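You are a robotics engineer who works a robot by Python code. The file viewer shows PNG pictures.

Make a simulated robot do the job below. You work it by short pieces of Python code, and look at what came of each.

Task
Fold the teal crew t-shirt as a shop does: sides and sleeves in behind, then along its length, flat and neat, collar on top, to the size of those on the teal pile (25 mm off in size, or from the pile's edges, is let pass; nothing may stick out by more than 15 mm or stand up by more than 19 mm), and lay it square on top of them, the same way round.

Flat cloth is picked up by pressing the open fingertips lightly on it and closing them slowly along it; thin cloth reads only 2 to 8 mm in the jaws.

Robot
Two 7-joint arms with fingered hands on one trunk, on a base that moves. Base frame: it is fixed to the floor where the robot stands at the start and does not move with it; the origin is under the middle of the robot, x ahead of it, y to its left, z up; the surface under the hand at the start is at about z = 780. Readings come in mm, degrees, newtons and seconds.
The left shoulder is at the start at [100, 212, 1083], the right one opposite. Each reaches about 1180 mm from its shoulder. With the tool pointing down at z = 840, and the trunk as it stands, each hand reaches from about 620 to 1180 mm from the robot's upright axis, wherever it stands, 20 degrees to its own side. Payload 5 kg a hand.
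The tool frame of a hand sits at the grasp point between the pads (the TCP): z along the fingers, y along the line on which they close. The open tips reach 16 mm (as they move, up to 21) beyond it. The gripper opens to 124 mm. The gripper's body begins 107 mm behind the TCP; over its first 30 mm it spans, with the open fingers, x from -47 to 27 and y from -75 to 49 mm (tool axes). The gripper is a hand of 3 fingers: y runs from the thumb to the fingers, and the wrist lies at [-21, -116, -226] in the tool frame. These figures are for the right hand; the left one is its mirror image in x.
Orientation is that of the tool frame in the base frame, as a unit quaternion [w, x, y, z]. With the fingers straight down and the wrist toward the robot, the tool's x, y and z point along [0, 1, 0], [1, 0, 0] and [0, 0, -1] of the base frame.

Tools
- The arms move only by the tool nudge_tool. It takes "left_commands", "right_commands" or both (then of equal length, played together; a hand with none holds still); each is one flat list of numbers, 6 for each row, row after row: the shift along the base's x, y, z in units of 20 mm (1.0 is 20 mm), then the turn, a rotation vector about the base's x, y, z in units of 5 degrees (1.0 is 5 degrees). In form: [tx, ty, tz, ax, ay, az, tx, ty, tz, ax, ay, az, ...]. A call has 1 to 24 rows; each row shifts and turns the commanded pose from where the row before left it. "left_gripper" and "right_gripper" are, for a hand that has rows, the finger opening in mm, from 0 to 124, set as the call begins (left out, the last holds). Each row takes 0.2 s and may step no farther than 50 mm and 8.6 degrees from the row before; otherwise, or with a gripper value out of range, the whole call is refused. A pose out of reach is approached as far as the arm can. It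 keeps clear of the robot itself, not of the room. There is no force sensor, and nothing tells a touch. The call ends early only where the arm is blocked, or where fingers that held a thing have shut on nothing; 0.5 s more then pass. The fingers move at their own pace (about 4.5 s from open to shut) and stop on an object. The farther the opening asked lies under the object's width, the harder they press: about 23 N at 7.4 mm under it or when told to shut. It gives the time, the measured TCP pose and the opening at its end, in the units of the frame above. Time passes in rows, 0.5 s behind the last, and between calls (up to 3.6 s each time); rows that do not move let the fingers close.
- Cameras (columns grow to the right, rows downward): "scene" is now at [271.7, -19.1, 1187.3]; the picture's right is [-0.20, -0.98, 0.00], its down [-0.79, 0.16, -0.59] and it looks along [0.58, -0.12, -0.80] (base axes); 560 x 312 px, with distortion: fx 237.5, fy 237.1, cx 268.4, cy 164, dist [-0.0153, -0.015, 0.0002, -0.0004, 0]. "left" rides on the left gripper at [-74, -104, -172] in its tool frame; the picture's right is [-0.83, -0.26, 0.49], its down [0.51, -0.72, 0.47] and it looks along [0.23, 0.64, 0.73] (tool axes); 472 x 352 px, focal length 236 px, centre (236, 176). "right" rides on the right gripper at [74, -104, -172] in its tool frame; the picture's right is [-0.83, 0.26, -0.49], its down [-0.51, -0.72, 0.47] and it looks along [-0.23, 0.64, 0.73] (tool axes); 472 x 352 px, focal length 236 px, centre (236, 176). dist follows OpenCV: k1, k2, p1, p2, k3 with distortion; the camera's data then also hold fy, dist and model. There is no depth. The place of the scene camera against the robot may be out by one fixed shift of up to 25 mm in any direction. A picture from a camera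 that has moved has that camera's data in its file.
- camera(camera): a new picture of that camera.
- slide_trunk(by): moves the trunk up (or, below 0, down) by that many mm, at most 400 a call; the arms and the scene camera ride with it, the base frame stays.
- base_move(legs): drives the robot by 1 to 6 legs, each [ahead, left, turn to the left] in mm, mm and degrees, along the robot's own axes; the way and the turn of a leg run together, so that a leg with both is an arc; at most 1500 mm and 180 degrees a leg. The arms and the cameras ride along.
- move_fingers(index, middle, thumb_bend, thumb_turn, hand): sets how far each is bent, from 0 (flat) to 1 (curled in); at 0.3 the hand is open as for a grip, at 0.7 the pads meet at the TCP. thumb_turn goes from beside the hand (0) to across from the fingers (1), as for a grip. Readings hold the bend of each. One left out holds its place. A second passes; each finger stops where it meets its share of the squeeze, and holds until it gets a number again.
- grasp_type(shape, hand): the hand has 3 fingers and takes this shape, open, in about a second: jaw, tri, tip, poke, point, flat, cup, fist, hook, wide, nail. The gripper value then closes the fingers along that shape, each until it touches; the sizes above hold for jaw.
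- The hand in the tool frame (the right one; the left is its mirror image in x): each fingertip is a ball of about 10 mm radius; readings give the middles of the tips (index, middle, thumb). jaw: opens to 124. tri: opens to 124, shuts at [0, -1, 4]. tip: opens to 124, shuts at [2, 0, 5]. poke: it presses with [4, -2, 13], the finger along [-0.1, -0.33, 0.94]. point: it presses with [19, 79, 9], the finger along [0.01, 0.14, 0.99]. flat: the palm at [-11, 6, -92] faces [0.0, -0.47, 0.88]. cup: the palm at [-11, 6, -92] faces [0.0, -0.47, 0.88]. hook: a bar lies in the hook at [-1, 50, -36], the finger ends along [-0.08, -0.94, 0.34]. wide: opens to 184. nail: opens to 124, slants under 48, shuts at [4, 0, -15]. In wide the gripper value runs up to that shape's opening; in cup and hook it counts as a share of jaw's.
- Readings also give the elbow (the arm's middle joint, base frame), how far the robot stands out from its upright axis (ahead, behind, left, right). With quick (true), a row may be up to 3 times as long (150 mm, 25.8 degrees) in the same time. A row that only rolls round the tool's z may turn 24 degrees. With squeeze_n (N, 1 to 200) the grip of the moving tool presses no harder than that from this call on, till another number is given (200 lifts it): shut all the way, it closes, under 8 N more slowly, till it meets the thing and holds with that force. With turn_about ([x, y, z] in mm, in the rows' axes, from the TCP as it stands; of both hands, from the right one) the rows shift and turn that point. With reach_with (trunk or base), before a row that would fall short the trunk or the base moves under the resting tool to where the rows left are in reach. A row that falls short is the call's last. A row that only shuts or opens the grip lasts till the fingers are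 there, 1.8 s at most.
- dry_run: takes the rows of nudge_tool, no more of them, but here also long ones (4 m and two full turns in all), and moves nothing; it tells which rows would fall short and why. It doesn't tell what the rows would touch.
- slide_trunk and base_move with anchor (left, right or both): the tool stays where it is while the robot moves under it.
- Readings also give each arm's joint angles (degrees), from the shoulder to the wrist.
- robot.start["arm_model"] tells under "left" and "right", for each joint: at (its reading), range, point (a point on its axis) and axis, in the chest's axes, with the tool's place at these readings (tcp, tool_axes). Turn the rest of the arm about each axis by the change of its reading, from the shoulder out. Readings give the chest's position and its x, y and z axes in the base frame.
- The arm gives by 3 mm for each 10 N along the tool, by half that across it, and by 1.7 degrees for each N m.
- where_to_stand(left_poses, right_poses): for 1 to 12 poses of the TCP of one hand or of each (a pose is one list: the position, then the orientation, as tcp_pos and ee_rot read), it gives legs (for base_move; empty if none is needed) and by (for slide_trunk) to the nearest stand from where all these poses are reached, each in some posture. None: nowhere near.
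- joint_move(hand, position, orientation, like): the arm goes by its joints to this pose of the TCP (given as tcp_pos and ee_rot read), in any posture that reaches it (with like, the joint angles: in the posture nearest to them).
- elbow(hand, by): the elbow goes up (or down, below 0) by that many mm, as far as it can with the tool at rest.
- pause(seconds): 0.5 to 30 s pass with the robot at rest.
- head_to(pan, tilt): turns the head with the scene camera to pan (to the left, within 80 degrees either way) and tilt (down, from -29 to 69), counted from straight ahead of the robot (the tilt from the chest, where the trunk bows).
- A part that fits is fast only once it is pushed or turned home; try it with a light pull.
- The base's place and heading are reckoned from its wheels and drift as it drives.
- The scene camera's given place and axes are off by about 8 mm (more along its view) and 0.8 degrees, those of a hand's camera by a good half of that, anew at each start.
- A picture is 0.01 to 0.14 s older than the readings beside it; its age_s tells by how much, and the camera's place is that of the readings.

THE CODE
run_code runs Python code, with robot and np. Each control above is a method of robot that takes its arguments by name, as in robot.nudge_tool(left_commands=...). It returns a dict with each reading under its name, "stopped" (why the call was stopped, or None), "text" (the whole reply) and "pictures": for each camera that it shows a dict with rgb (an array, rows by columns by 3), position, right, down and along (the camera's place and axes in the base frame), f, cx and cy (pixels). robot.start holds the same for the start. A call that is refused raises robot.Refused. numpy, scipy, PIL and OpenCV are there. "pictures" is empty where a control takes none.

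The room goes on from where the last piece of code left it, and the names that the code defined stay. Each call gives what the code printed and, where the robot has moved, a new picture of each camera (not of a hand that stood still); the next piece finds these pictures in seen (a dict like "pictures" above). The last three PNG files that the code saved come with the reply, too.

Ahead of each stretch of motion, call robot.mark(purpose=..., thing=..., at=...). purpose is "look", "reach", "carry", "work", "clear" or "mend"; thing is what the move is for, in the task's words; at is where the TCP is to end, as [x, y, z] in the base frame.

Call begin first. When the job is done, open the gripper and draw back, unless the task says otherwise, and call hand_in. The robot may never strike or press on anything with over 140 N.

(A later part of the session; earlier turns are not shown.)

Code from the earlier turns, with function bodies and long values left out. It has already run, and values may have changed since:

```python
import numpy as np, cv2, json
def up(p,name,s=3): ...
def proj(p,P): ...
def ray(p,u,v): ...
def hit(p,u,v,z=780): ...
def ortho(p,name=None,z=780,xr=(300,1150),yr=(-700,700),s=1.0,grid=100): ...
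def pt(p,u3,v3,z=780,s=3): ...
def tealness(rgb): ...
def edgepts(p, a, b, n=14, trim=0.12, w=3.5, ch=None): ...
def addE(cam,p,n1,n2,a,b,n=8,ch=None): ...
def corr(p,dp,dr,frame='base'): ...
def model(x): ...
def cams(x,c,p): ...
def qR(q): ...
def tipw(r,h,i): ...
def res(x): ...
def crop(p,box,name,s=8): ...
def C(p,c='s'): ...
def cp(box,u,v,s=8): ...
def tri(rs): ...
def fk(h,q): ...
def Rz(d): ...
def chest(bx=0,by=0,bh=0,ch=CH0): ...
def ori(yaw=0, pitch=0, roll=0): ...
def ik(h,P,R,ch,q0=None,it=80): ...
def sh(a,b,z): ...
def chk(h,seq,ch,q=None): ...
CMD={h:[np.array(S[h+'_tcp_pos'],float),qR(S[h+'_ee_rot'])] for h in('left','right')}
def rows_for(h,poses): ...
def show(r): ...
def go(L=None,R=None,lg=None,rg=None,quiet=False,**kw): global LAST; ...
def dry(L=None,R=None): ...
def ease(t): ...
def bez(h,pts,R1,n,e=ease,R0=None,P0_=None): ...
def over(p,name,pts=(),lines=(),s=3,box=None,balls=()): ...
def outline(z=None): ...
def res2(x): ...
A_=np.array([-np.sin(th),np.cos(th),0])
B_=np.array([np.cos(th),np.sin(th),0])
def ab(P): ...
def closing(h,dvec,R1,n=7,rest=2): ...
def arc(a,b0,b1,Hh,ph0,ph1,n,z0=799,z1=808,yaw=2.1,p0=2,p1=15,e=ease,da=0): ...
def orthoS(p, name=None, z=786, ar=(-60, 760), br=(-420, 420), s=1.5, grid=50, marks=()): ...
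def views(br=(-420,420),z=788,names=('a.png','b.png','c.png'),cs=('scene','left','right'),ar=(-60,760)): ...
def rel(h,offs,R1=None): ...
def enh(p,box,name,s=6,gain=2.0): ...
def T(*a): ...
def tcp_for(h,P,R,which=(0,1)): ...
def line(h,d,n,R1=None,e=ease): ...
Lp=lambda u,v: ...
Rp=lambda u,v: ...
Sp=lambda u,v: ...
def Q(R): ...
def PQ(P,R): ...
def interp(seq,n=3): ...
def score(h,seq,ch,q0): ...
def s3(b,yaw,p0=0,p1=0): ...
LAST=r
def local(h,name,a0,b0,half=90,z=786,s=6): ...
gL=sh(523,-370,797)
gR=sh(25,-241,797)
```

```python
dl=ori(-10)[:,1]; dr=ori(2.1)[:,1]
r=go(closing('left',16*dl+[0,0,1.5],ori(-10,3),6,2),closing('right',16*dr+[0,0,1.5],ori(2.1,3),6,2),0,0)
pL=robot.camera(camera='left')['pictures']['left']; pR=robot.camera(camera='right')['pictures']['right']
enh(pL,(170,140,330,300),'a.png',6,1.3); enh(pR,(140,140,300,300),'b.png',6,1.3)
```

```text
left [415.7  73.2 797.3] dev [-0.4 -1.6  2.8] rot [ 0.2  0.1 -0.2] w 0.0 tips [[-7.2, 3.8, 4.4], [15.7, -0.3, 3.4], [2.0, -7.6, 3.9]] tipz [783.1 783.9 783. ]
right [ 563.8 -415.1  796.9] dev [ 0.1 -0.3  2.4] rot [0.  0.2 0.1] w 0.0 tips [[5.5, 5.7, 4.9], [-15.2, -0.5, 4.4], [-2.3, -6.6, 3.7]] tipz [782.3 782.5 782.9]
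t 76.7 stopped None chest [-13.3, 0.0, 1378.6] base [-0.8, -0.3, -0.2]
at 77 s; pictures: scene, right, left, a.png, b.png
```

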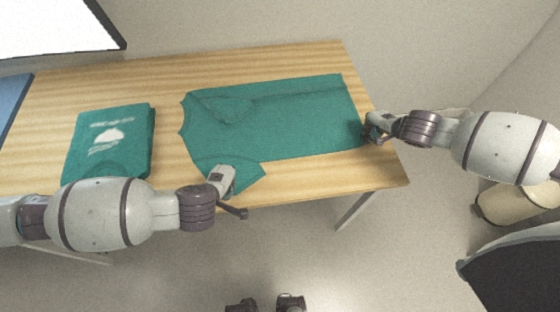

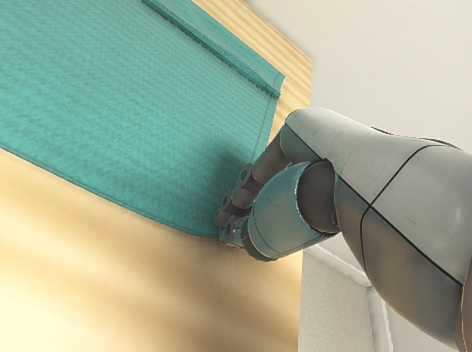

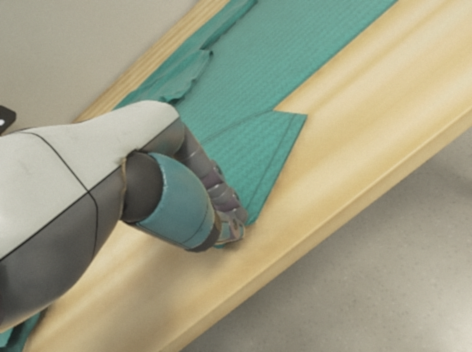

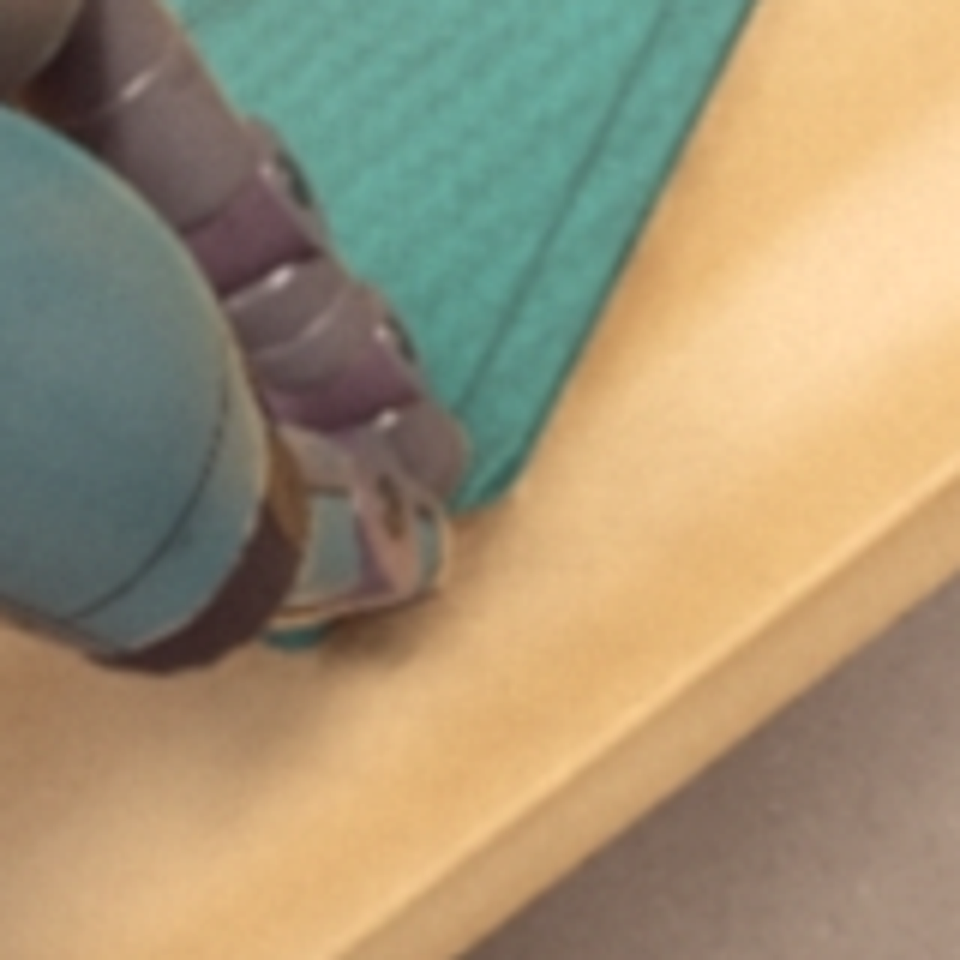

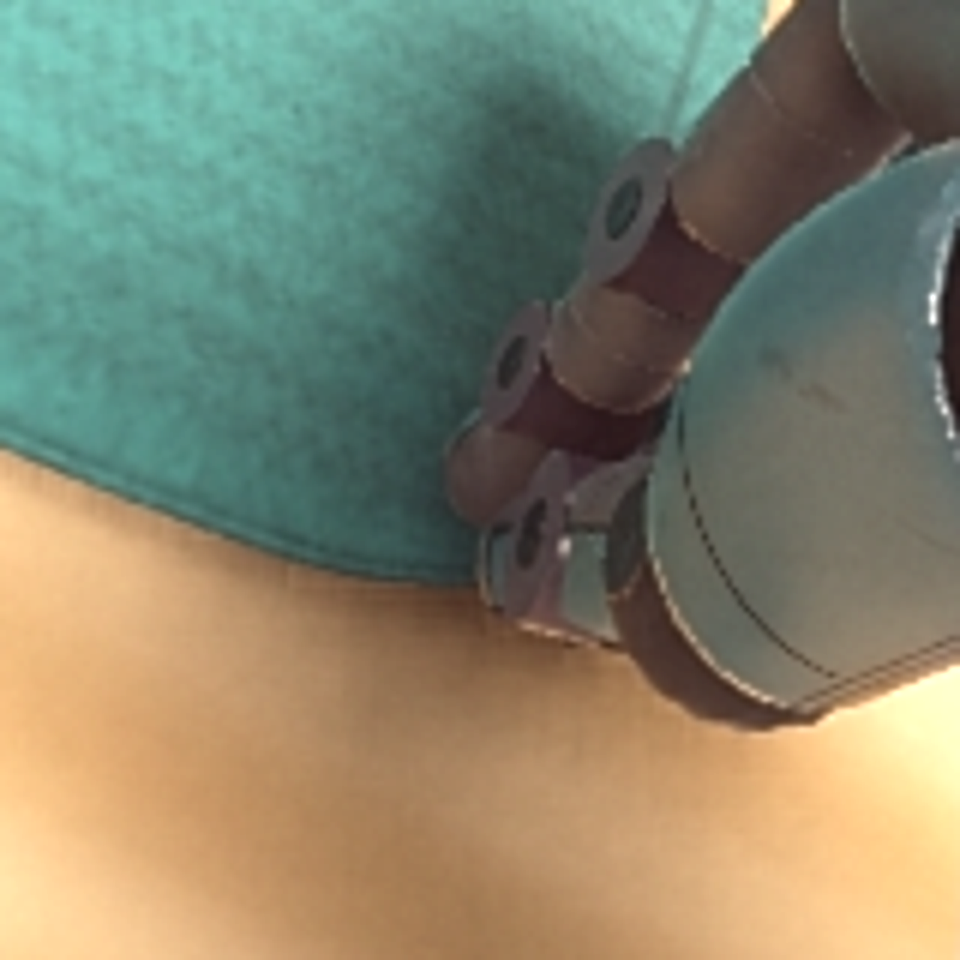

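```python
def arc2(a0,a1,b0,b1,Hh,ph0,ph1,n,z0,z1,y0,y1,p0,p1,e=ease):
    out=[]
    for i in range(1,n+1):
        ph=np.radians(ph0+(ph1-ph0)*e(i/n)); t=ph/np.pi
        out.append((sh(a0+(a1-a0)*t,(b0+b1)/2+(b0-b1)/2*np.cos(ph),z0+(z1-z0)*t+Hh*np.sin(ph)),ori(y0+(y1-y0)*t,p0+(p1-p0)*t)))
    return out
AL=lambda p0,p1,n:arc2(520,523,-354,62,175,p0,p1,n,797,818,-10,8,3,-20)
AR=lambda p0,p1,n:arc2(25,23,-225,-62,72,p0,p1,n,797,813,2.1,2.1,3,-20)
robot.mark(purpose='work',thing='fold the near side and sleeve of the teal t-shirt in',at=sh(523,62,818).tolist())
r=go(AL(0,100,16),AR(0,100,16))
V=views(br=(-320,200))
up(V['left'],'b.png'); up(V['right'],'c.png'); crop(V['scene'],(130,30,430,220),'a.png',5)
```

```text
left [660.9  85.7 981.1] dev [ 0.6 -0.1  0.1] rot [ 0.   0.  -0.4] w 0.0 tips [[-8.6, 6.7, 5.3], [15.5, 5.0, 4.6], [1.3, -7.5, 3.2]] tipz [964.7 965.7 969.2]
right [ 659.8 -412.4  876.8] dev [ 0.5 -0.1  0. ] rot [ 0.1 -0.1  0.2] w 0.0 tips [[8.7, 3.0, 4.3], [-16.1, 4.8, 4.8], [-2.1, -9.7, 4.7]] tipz [862.1 861.2 863.8]
t 80.6 stopped None chest [-12.8, 0.1, 1378.5] base [-0.9, -0.3, -0.2]
at 83 s; pictures: scene, right, left, b.png, c.png, a.png
```

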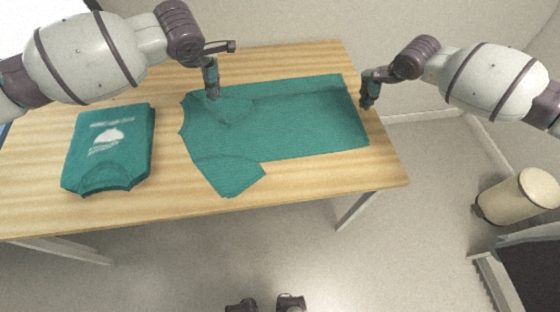

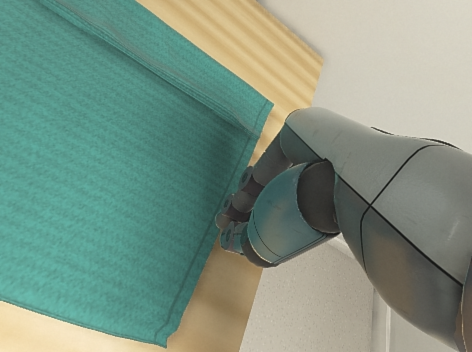

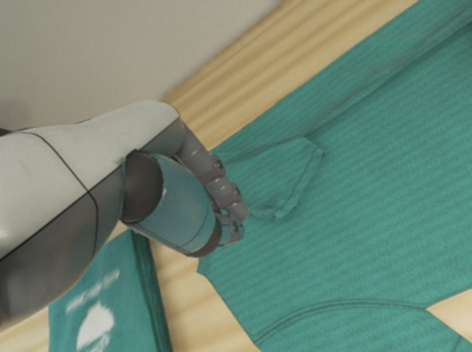

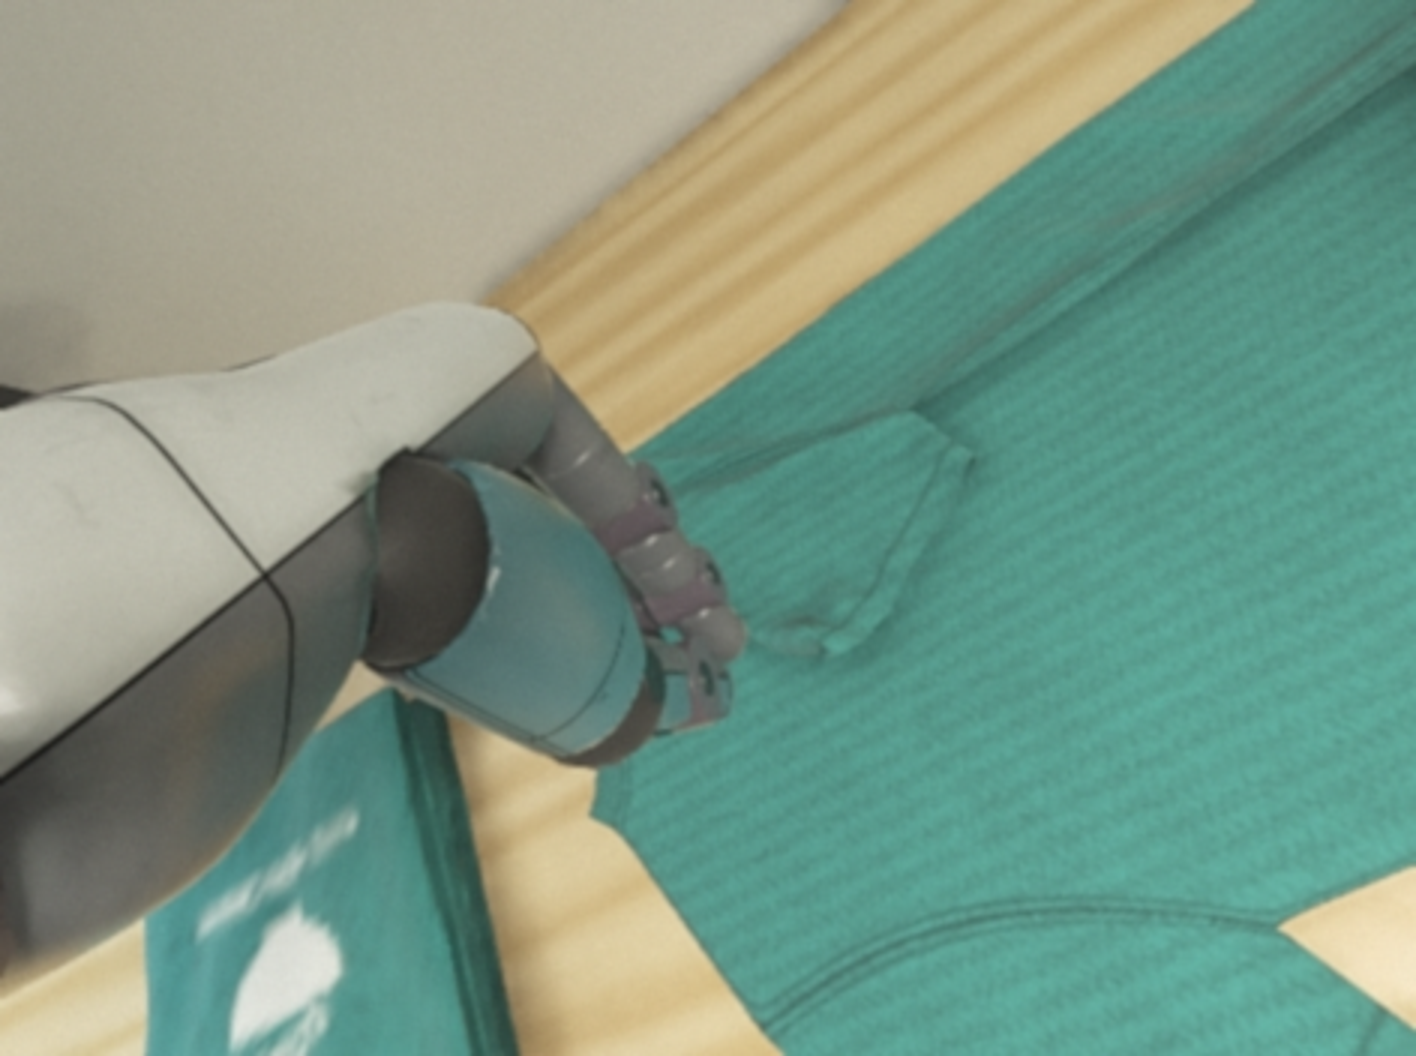

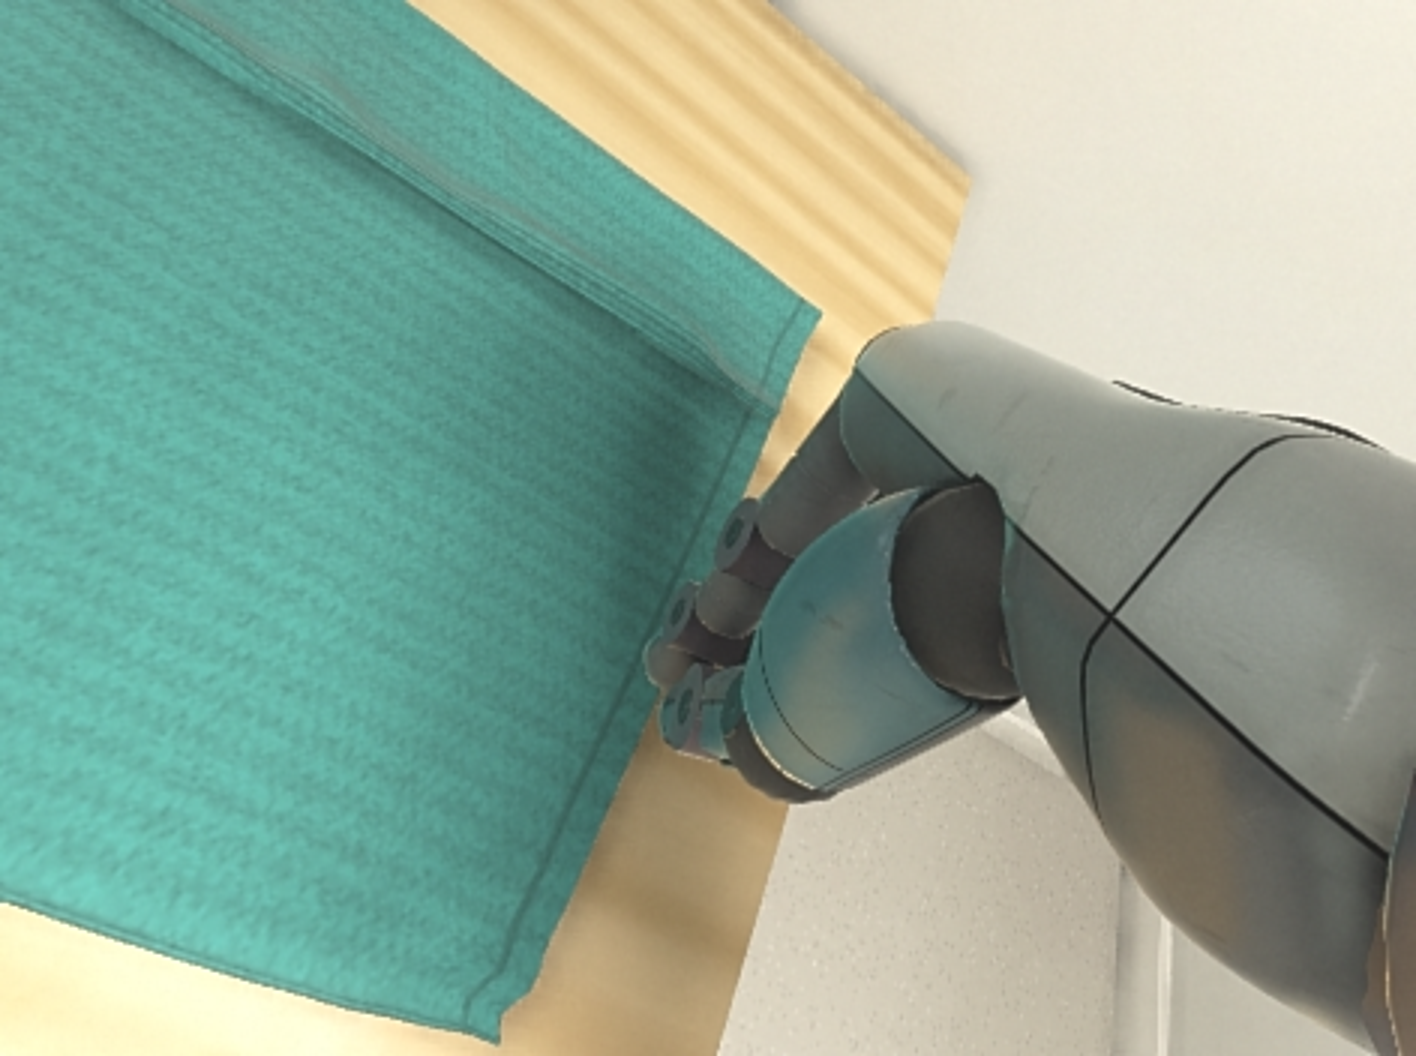

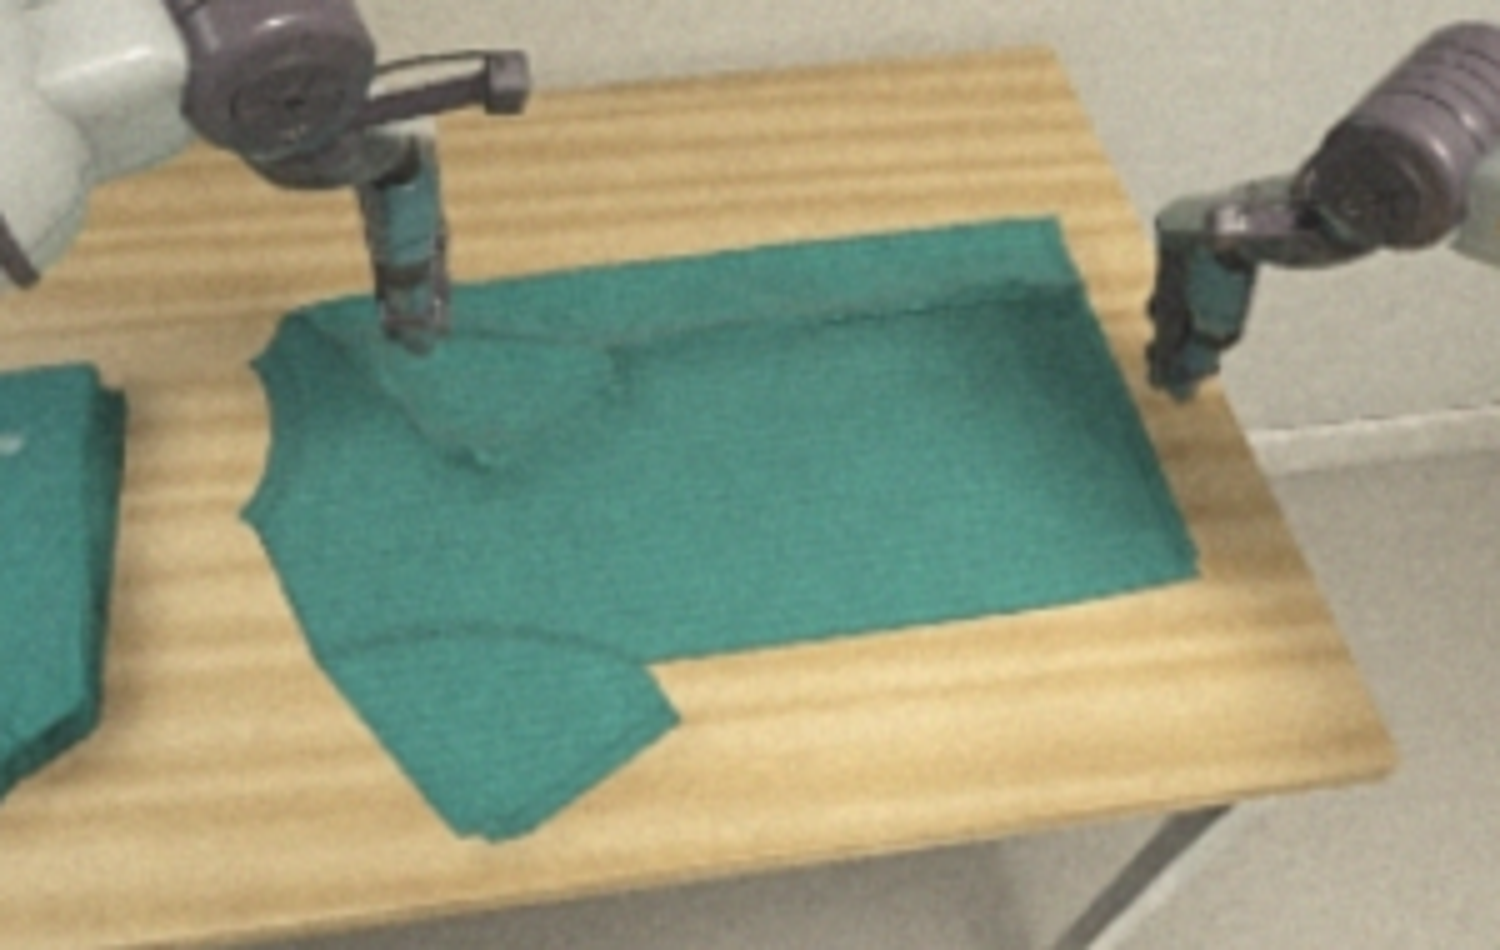

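```python
def dirv(az): return Rz(az)[:,0]
tipN=sh(526,-380,0); hemN=sh(4,-251,0)
gL=tipN+21*dirv(-10)+[0,0,826]; gR=hemN+21*dirv(37)+[0,0,826]
L=bez('left',[gL+[50,0,90],gL],ori(-10,3),14); R=bez('right',[gR+[10,0,50],gR],ori(37,3),14)
print(dry(L,R))
robot.mark(purpose='mend',thing='near sleeve tip and near hem corner of the teal t-shirt, gripped anew',at=gL.tolist())
r=go(L,R,46,46); print(r['right_joint angles'])
pL=local('left','a.png',510,-330,z=784); pR=local('right','b.png',40,-220,z=784)
```

```text
right hand would fall short: row 13 (row 13: joint 3, 7 at its end (1 is at the shoulder); short by 4.0 mm and 2.0 degrees; another posture of the arm reaches the last pose; with reach_with the robot looks for a place from which the rows are in reach)
left fingertips at the last pose, as now bent (base frame): [[416.0, 66.0, 822.0], [419.0, 90.0, 823.0], [404.0, 78.0, 823.0]]
right fingertips at the last pose, as now bent (base frame): [[552.0, -415.0, 821.0], [570.0, -434.0, 821.0], [549.0, -432.0, 823.0]]
left [412.6  76.5 829. ] dev [ 1.7 -0.   3. ] rot [0.2 0.3 0.2] w 45.9 tips [[-8.9, 32.3, 5.2], [15.0, 33.3, 4.7], [0.6, -33.8, 3.3]] tipz [815.3 815.9 814.1]
right [ 556.4 -422.9  831. ] dev [1.2 1.2 5. ] rot [-0.7  0.1 -2.5] w 45.8 tips [[9.2, 33.4, 4.3], [-16.2, 33.2, 5.5], [-0.7, -34.1, 3.3]] tipz [818.1 817.1 816.2]
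t 89.8 stopped None chest [-11.8, 0.3, 1377.7] base [-0.8, -0.3, -0.2]
[107.9, 69.0, -146.7, 102.3, -108.3, 3.7, -169.9]
left [[ 506. -328.]
 [ 529. -322.]
 [ 529. -391.]]
right [[  43. -209.]
 [  21. -196.]
 [  -2. -261.]]
at 90 s; pictures: scene, right, left, a.png, b.png
```

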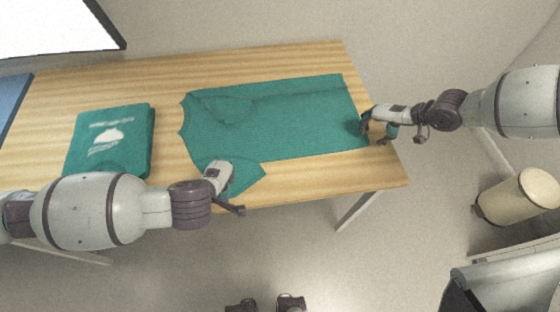

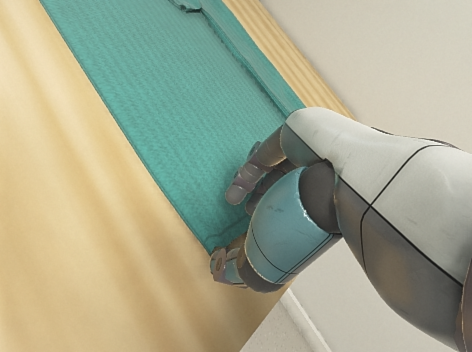

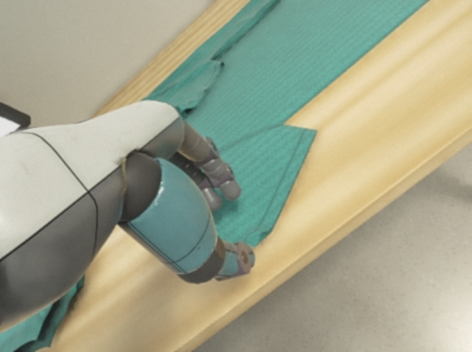

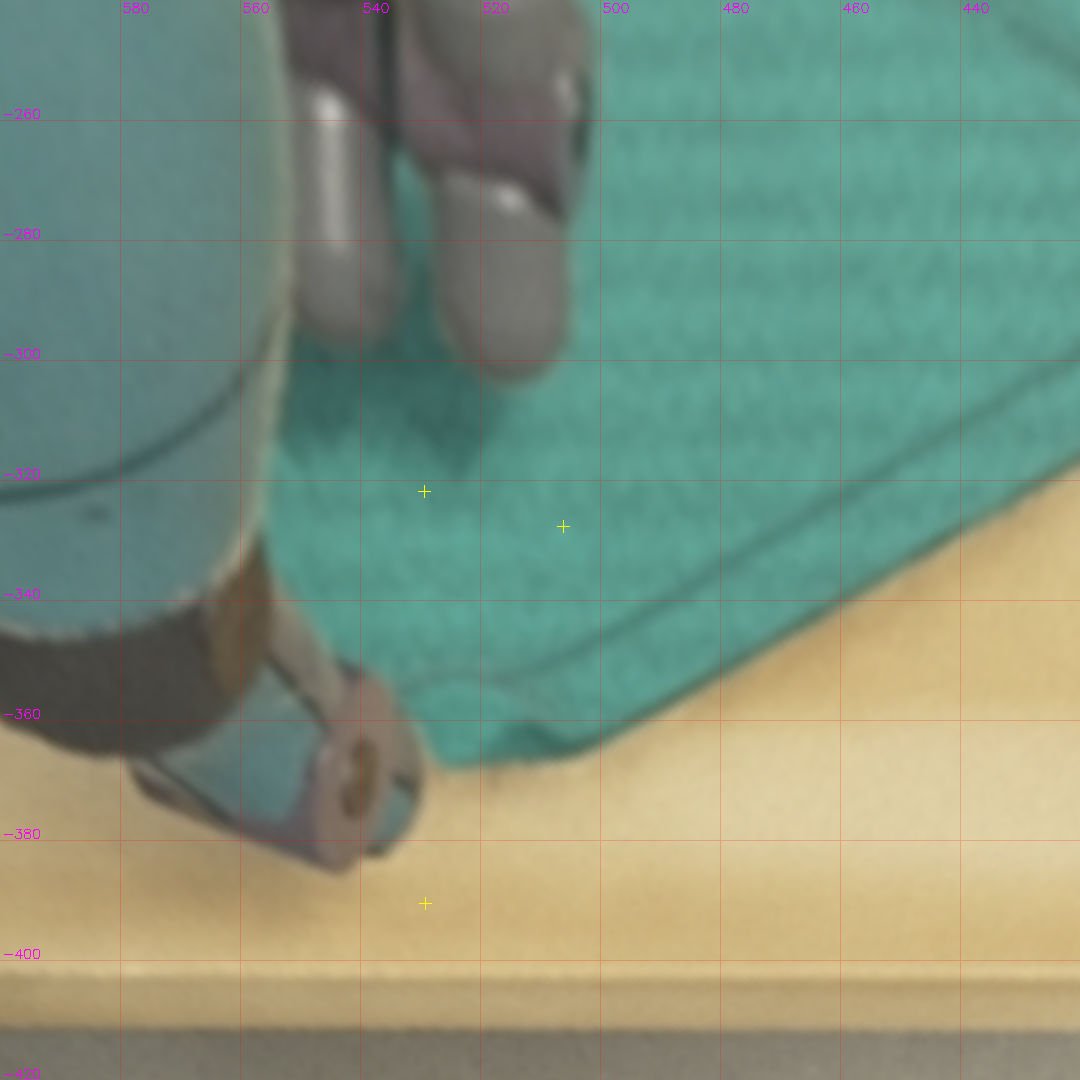

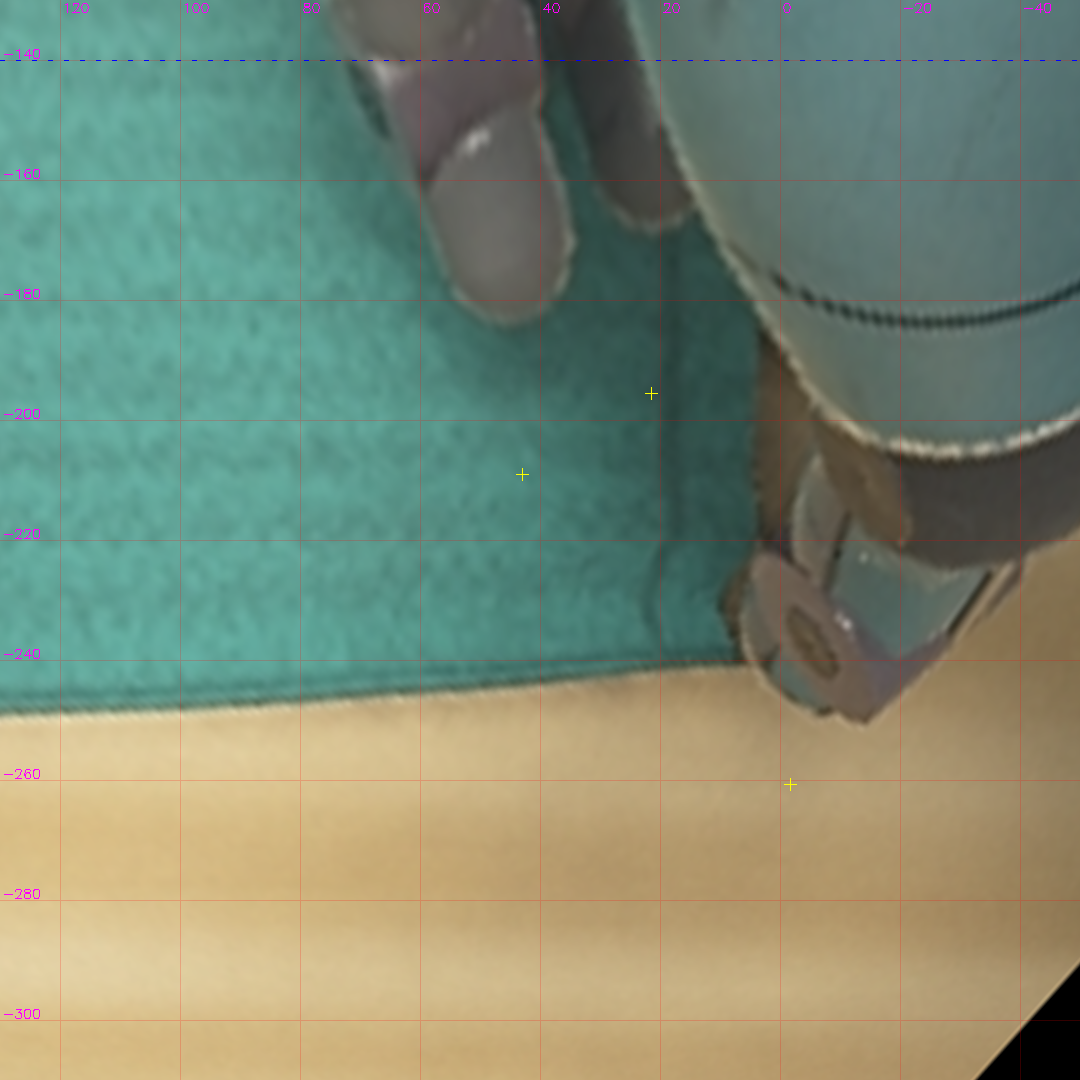

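```python
def sync(h): CMD[h]=[np.array(LAST[h+'_tcp_pos'],float),qR(LAST[h+'_ee_rot'])]
sync('left'); sync('right')
gL=sh(527,-378,810)+34*dirv(-8); gR=sh(17,-251,810)+34*dirv(15)
L=bez('left',[gL],ori(-8,3),6); R=bez('right',[gR],ori(15,3),6)
d=dry(L,R); print(d); assert 'every row' in d
r=go(L,R); print(r['right_joint angles'])
pL=local('left','a.png',510,-330,z=784); pR=local('right','b.png',40,-220,z=784)
```

```text
every row is in reach
left fingertips at the last pose, as now bent (base frame): [[457.0, 62.0, 807.0], [461.0, 86.0, 807.0], [393.0, 81.0, 805.0]]
right fingertips at the last pose, as now bent (base frame): [[601.0, -398.0, 806.0], [607.0, -422.0, 806.0], [539.0, -424.0, 804.0]]
left [426.2  75.5 809.9] dev [ 0.3 -1.  -0.1] rot [ 0.1  0.1 -0.3] w 45.9 tips [[-8.9, 32.3, 5.2], [15.0, 33.3, 4.7], [0.6, -33.8, 3.3]] tipz [796.3 796.9 794.9]
right [ 571.7 -415.9  809.9] dev [ 0.9 -1.  -0.1] rot [-0.2  0.   0.1] w 45.8 tips [[9.2, 33.4, 4.3], [-16.2, 33.2, 5.5], [-0.7, -34.1, 3.3]] tipz [797.3 796.2 794.9]
t 91.3 stopped None chest [-12.0, 0.0, 1377.8] base [-0.9, -0.3, -0.2]
[72.3, 73.6, -104.5, 104.5, -151.3, 22.4, -122.6]
left [[ 505. -314.]
 [ 529. -309.]
 [ 527. -377.]]
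right [[  40. -186.]
 [  15. -181.]
 [  15. -250.]]
at 91 s; pictures: scene, right, left, a.png, b.png
```

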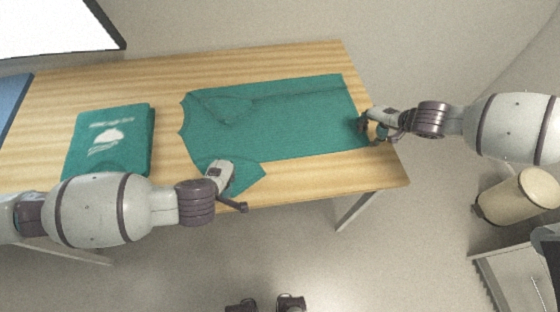

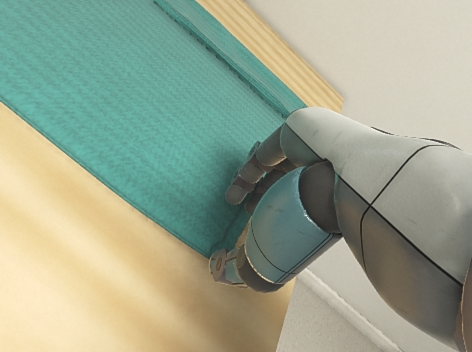

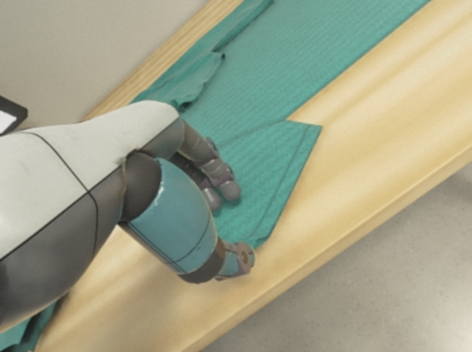

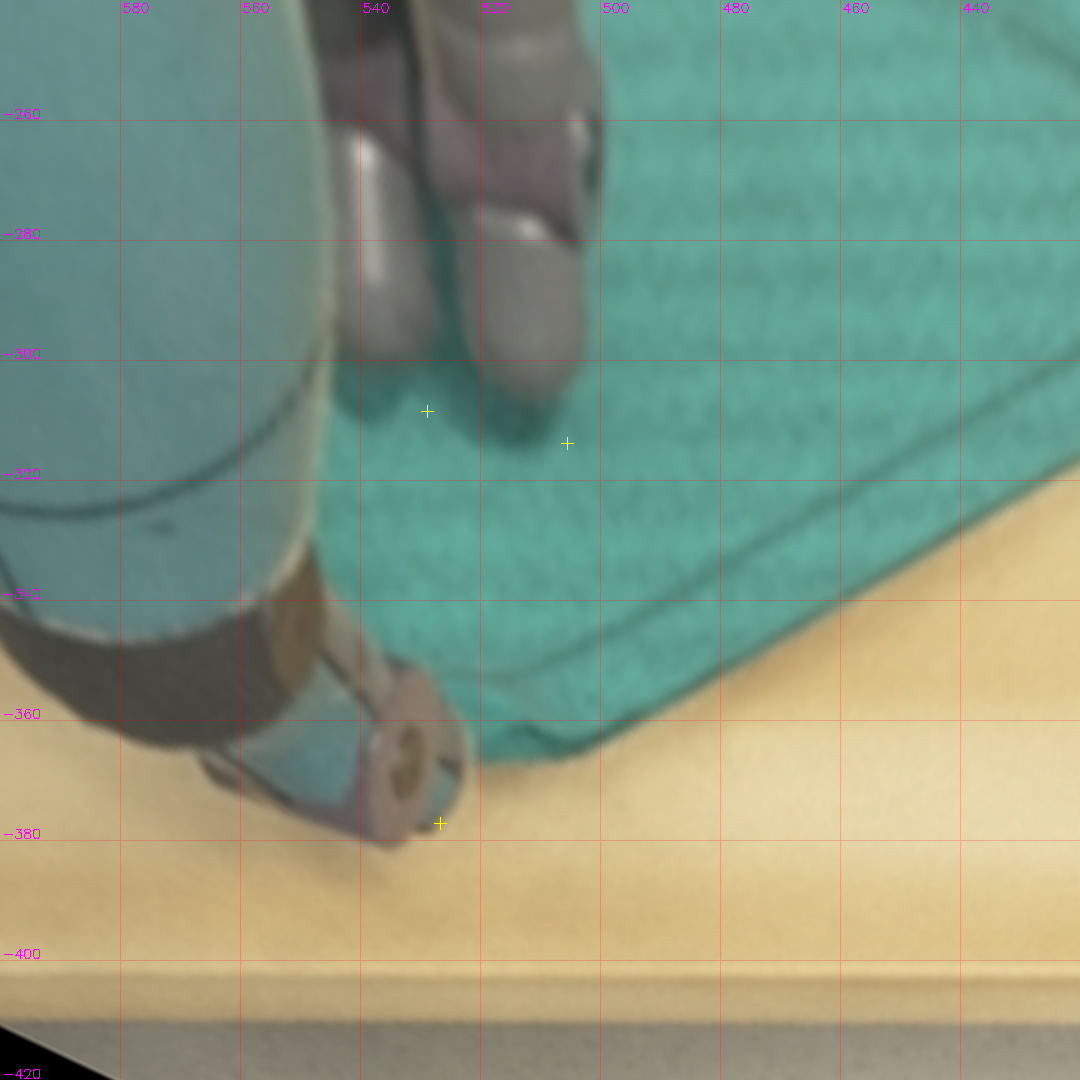

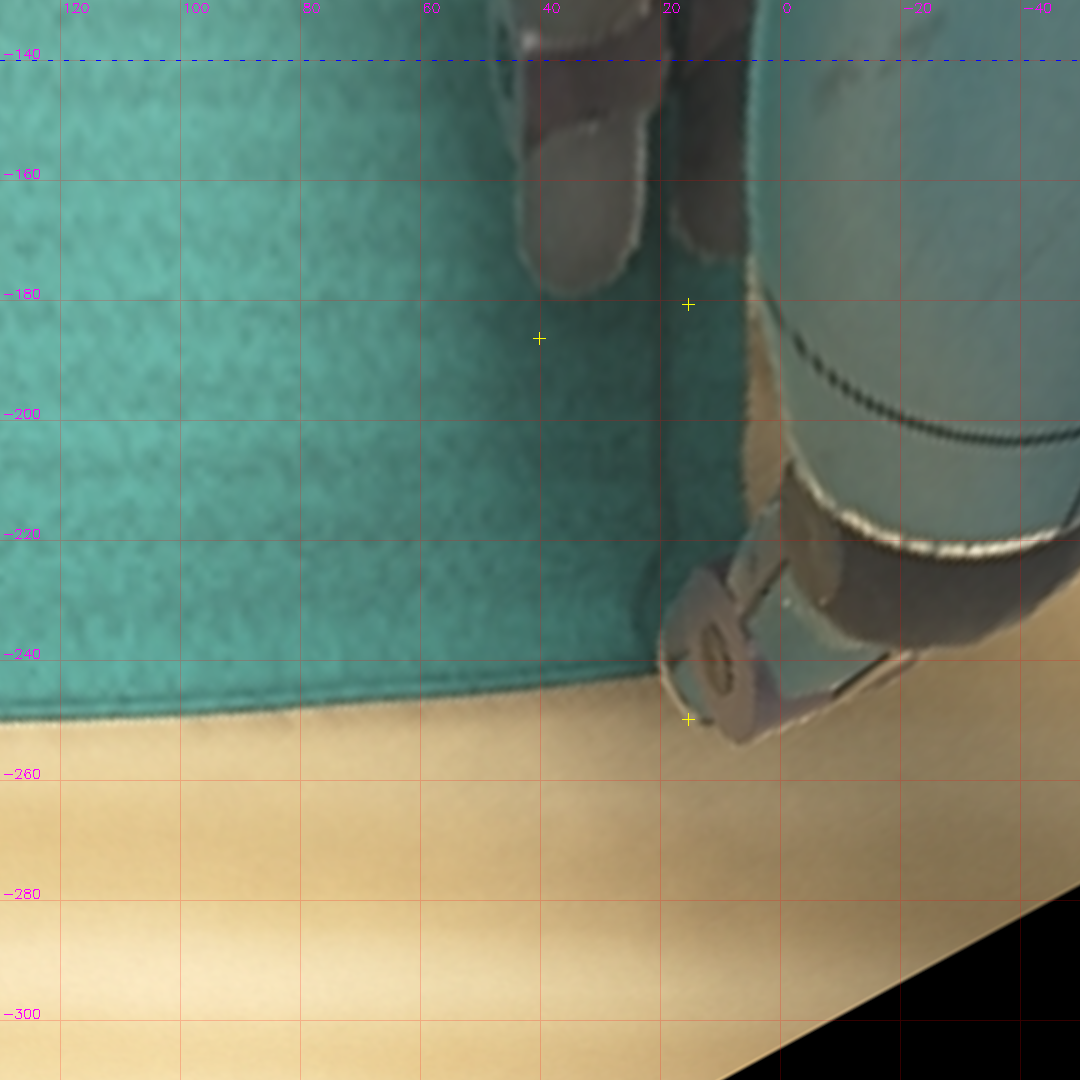

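```python
dl=dirv(-8); dr=dirv(15)
r=go(line('left',-5*dl+[0,0,-15],4),line('right',-5*dr+2*A_+[0,0,-15],4))
r=go(closing('left',26*dl,ori(-8,3),9,2),closing('right',26*dr,ori(15,3),9,2),0,0)
pL=robot.camera(camera='left')['pictures']['left']; pR=robot.camera(camera='right')['pictures']['right']
enh(pL,(170,140,330,300),'a.png',6,1.3); enh(pR,(140,140,300,300),'b.png',6,1.3)
print(ab(CMD['left'][0]),ab(CMD['right'][0]))
robot.mark(purpose='work',thing='fold the near side and sleeve of the teal t-shirt in',at=sh(523,50,818).tolist())
r=go(line('left',8*B_+[0,0,38],5),line('right',6*B_+[0,0,30],5))
```

```text
left [420.5  76.2 797.5] dev [-0.4 -1.   2.5] rot [-0.   0.3 -0.3] w 46.1 tips [[-8.9, 32.3, 5.2], [15.0, 33.3, 4.7], [-0.1, -32.8, 3.5]] tipz [783.8 784.4 782.5]
right [ 566.1 -414.7  798.1] dev [ 0.2 -0.5  3.1] rot [-0.3  0.2  0.2] w 46.1 tips [[9.2, 33.4, 4.3], [-16.2, 33.2, 5.5], [-1.1, -32.8, 3.5]] tipz [785.4 784.3 783. ]
t 92.5 stopped None chest [-13.3, 0.2, 1378.1] base [-0.9, -0.3, -0.2]
left [446.9  73.1 796.3] dev [ 0.2 -0.5  1.3] rot [ 0.1  0.1 -0.4] w 0.0 tips [[-10.1, 0.3, 4.5], [15.7, -2.6, 3.2], [0.5, -6.1, 2.8]] tipz [781.8 783.  783.2]
right [ 591.2 -407.6  798.2] dev [ 0.2 -0.1  3.2] rot [-0.3  0.2  0.2] w 0.0 tips [[11.1, 2.4, 4.4], [-16.2, 1.4, 3.8], [0.1, -13.1, 3.0]] tipz [783.9 784.5 784.6]
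t 95.3 stopped None chest [-13.8, 0.5, 1378.4] base [-0.8, -0.3, -0.2]
[ 517.3 -323.9] [  31.3 -197.4]
left [454.8  73.1 832.9] dev [ 0.1 -0.8 -0.1] rot [ 0.1 -0.  -0.3] w 0.0 tips [[-11.3, 0.6, 3.7], [16.3, -1.3, 3.0], [0.5, -6.1, 2.8]] tipz [819.2 819.9 819.8]
right [ 597.6 -408.2  824.7] dev [ 0.6 -0.9 -0.3] rot [-0.3 -0.1  0.2] w 0.0 tips [[12.4, 1.7, 4.4], [-16.2, 1.4, 3.8], [0.1, -13.1, 3.0]] tipz [810.3 811.1 811. ]
t 96.8 stopped None chest [-12.5, -0.1, 1377.9] base [-0.9, -0.3, -0.2]
at 97 s; pictures: scene, right, left, a.png, b.png
```

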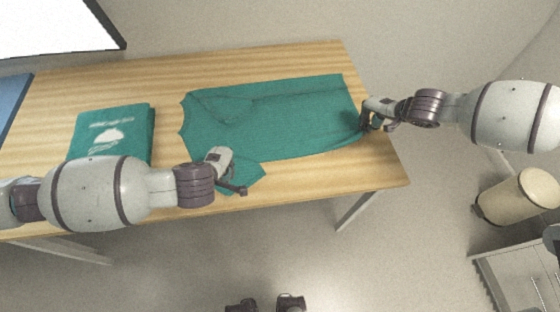

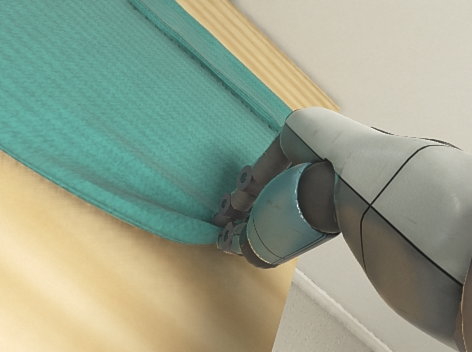

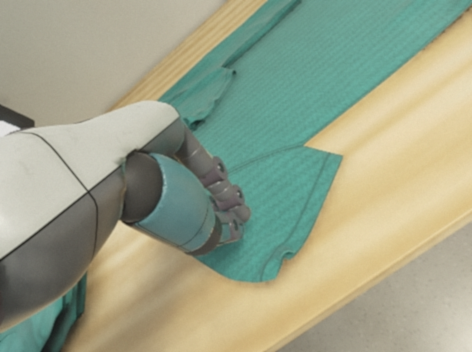

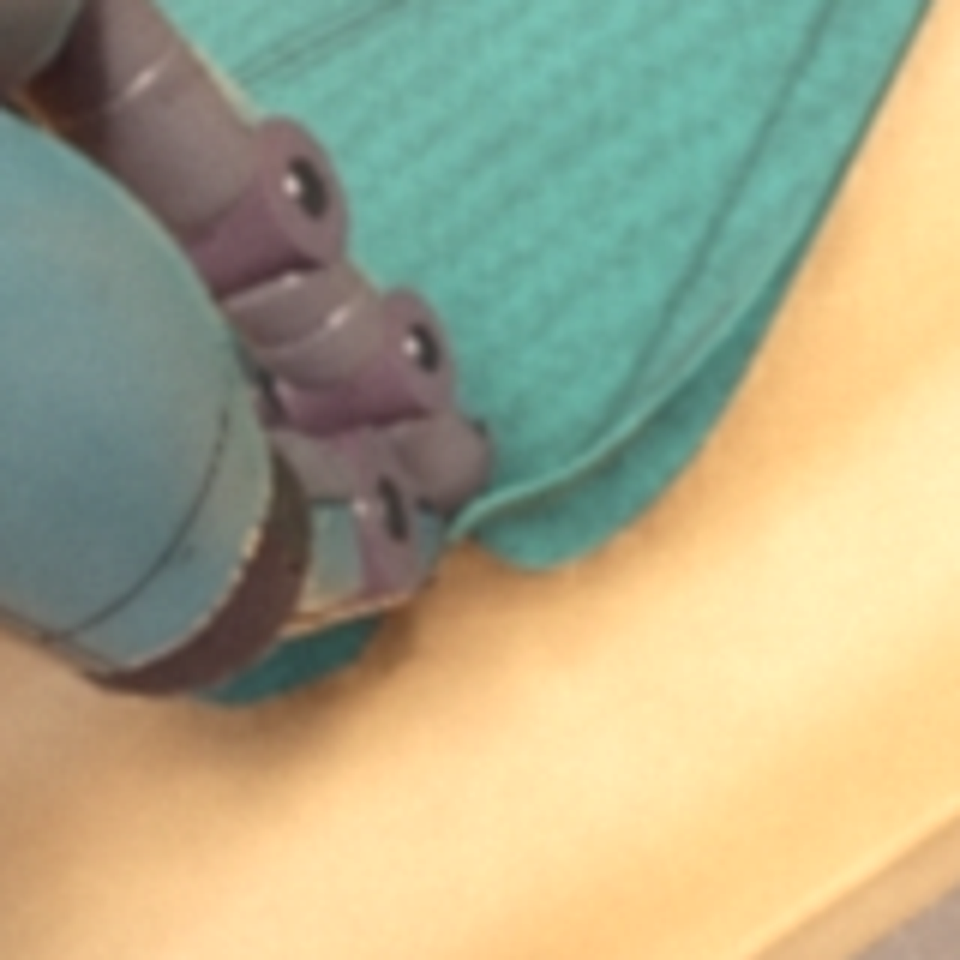

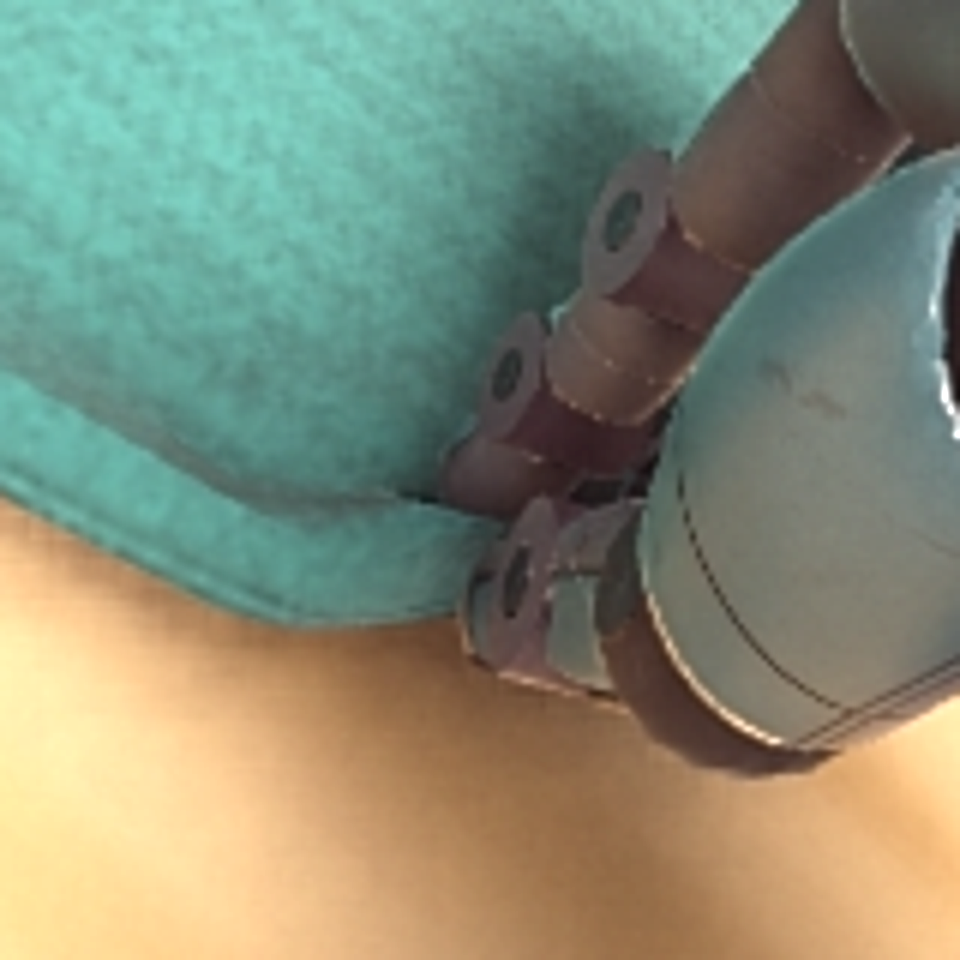

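```python
dl=dirv(-54)
gL=sh(545,-356,815)+30*dl
L=bez('left',[gL+[0,0,25],gL],ori(-54,2),11)
d=dry(L); print(d); assert 'every row' in d
robot.mark(purpose='mend',thing='near sleeve of the teal t-shirt, gripped anew at its top seam',at=(gL-[0,0,20]).tolist())
r=go(L,None,40,None); print(r['left_joint angles'])
pL=local('left','a.png',510,-330,z=784)
```

```text
every row is in reach
left fingertips at the last pose, as now bent (base frame): [[428.0, 65.0, 810.0], [447.0, 82.0, 812.0], [430.0, 81.0, 813.0]]
left [431.9  75.2 814.5] dev [ 0.7 -0.6 -0.5] rot [-0.1  0.  -0. ] w 38.0 tips [[-9.3, 29.1, 5.4], [16.4, 30.1, 5.0], [-0.2, -31.1, 3.7]] tipz [800.1 800.6 799.7]
right [ 597.8 -408.2  824.5] dev [ 0.8 -0.9 -0.5] rot [-0.1 -0.   0.2] w 0.0 tips [[12.4, 1.7, 4.4], [-16.2, 1.4, 3.8], [0.1, -13.1, 3.0]] tipz [810.2 810.8 810.8]
t 99.9 stopped None chest [-12.9, -0.2, 1378.4] base [-0.9, -0.3, -0.2]
[72.6, 53.2, -110.8, 123.0, 22.3, -34.4, 47.0]
left [[ 490. -330.]
 [ 504. -308.]
 [ 545. -356.]]
at 100 s; pictures: scene, left, a.png
```

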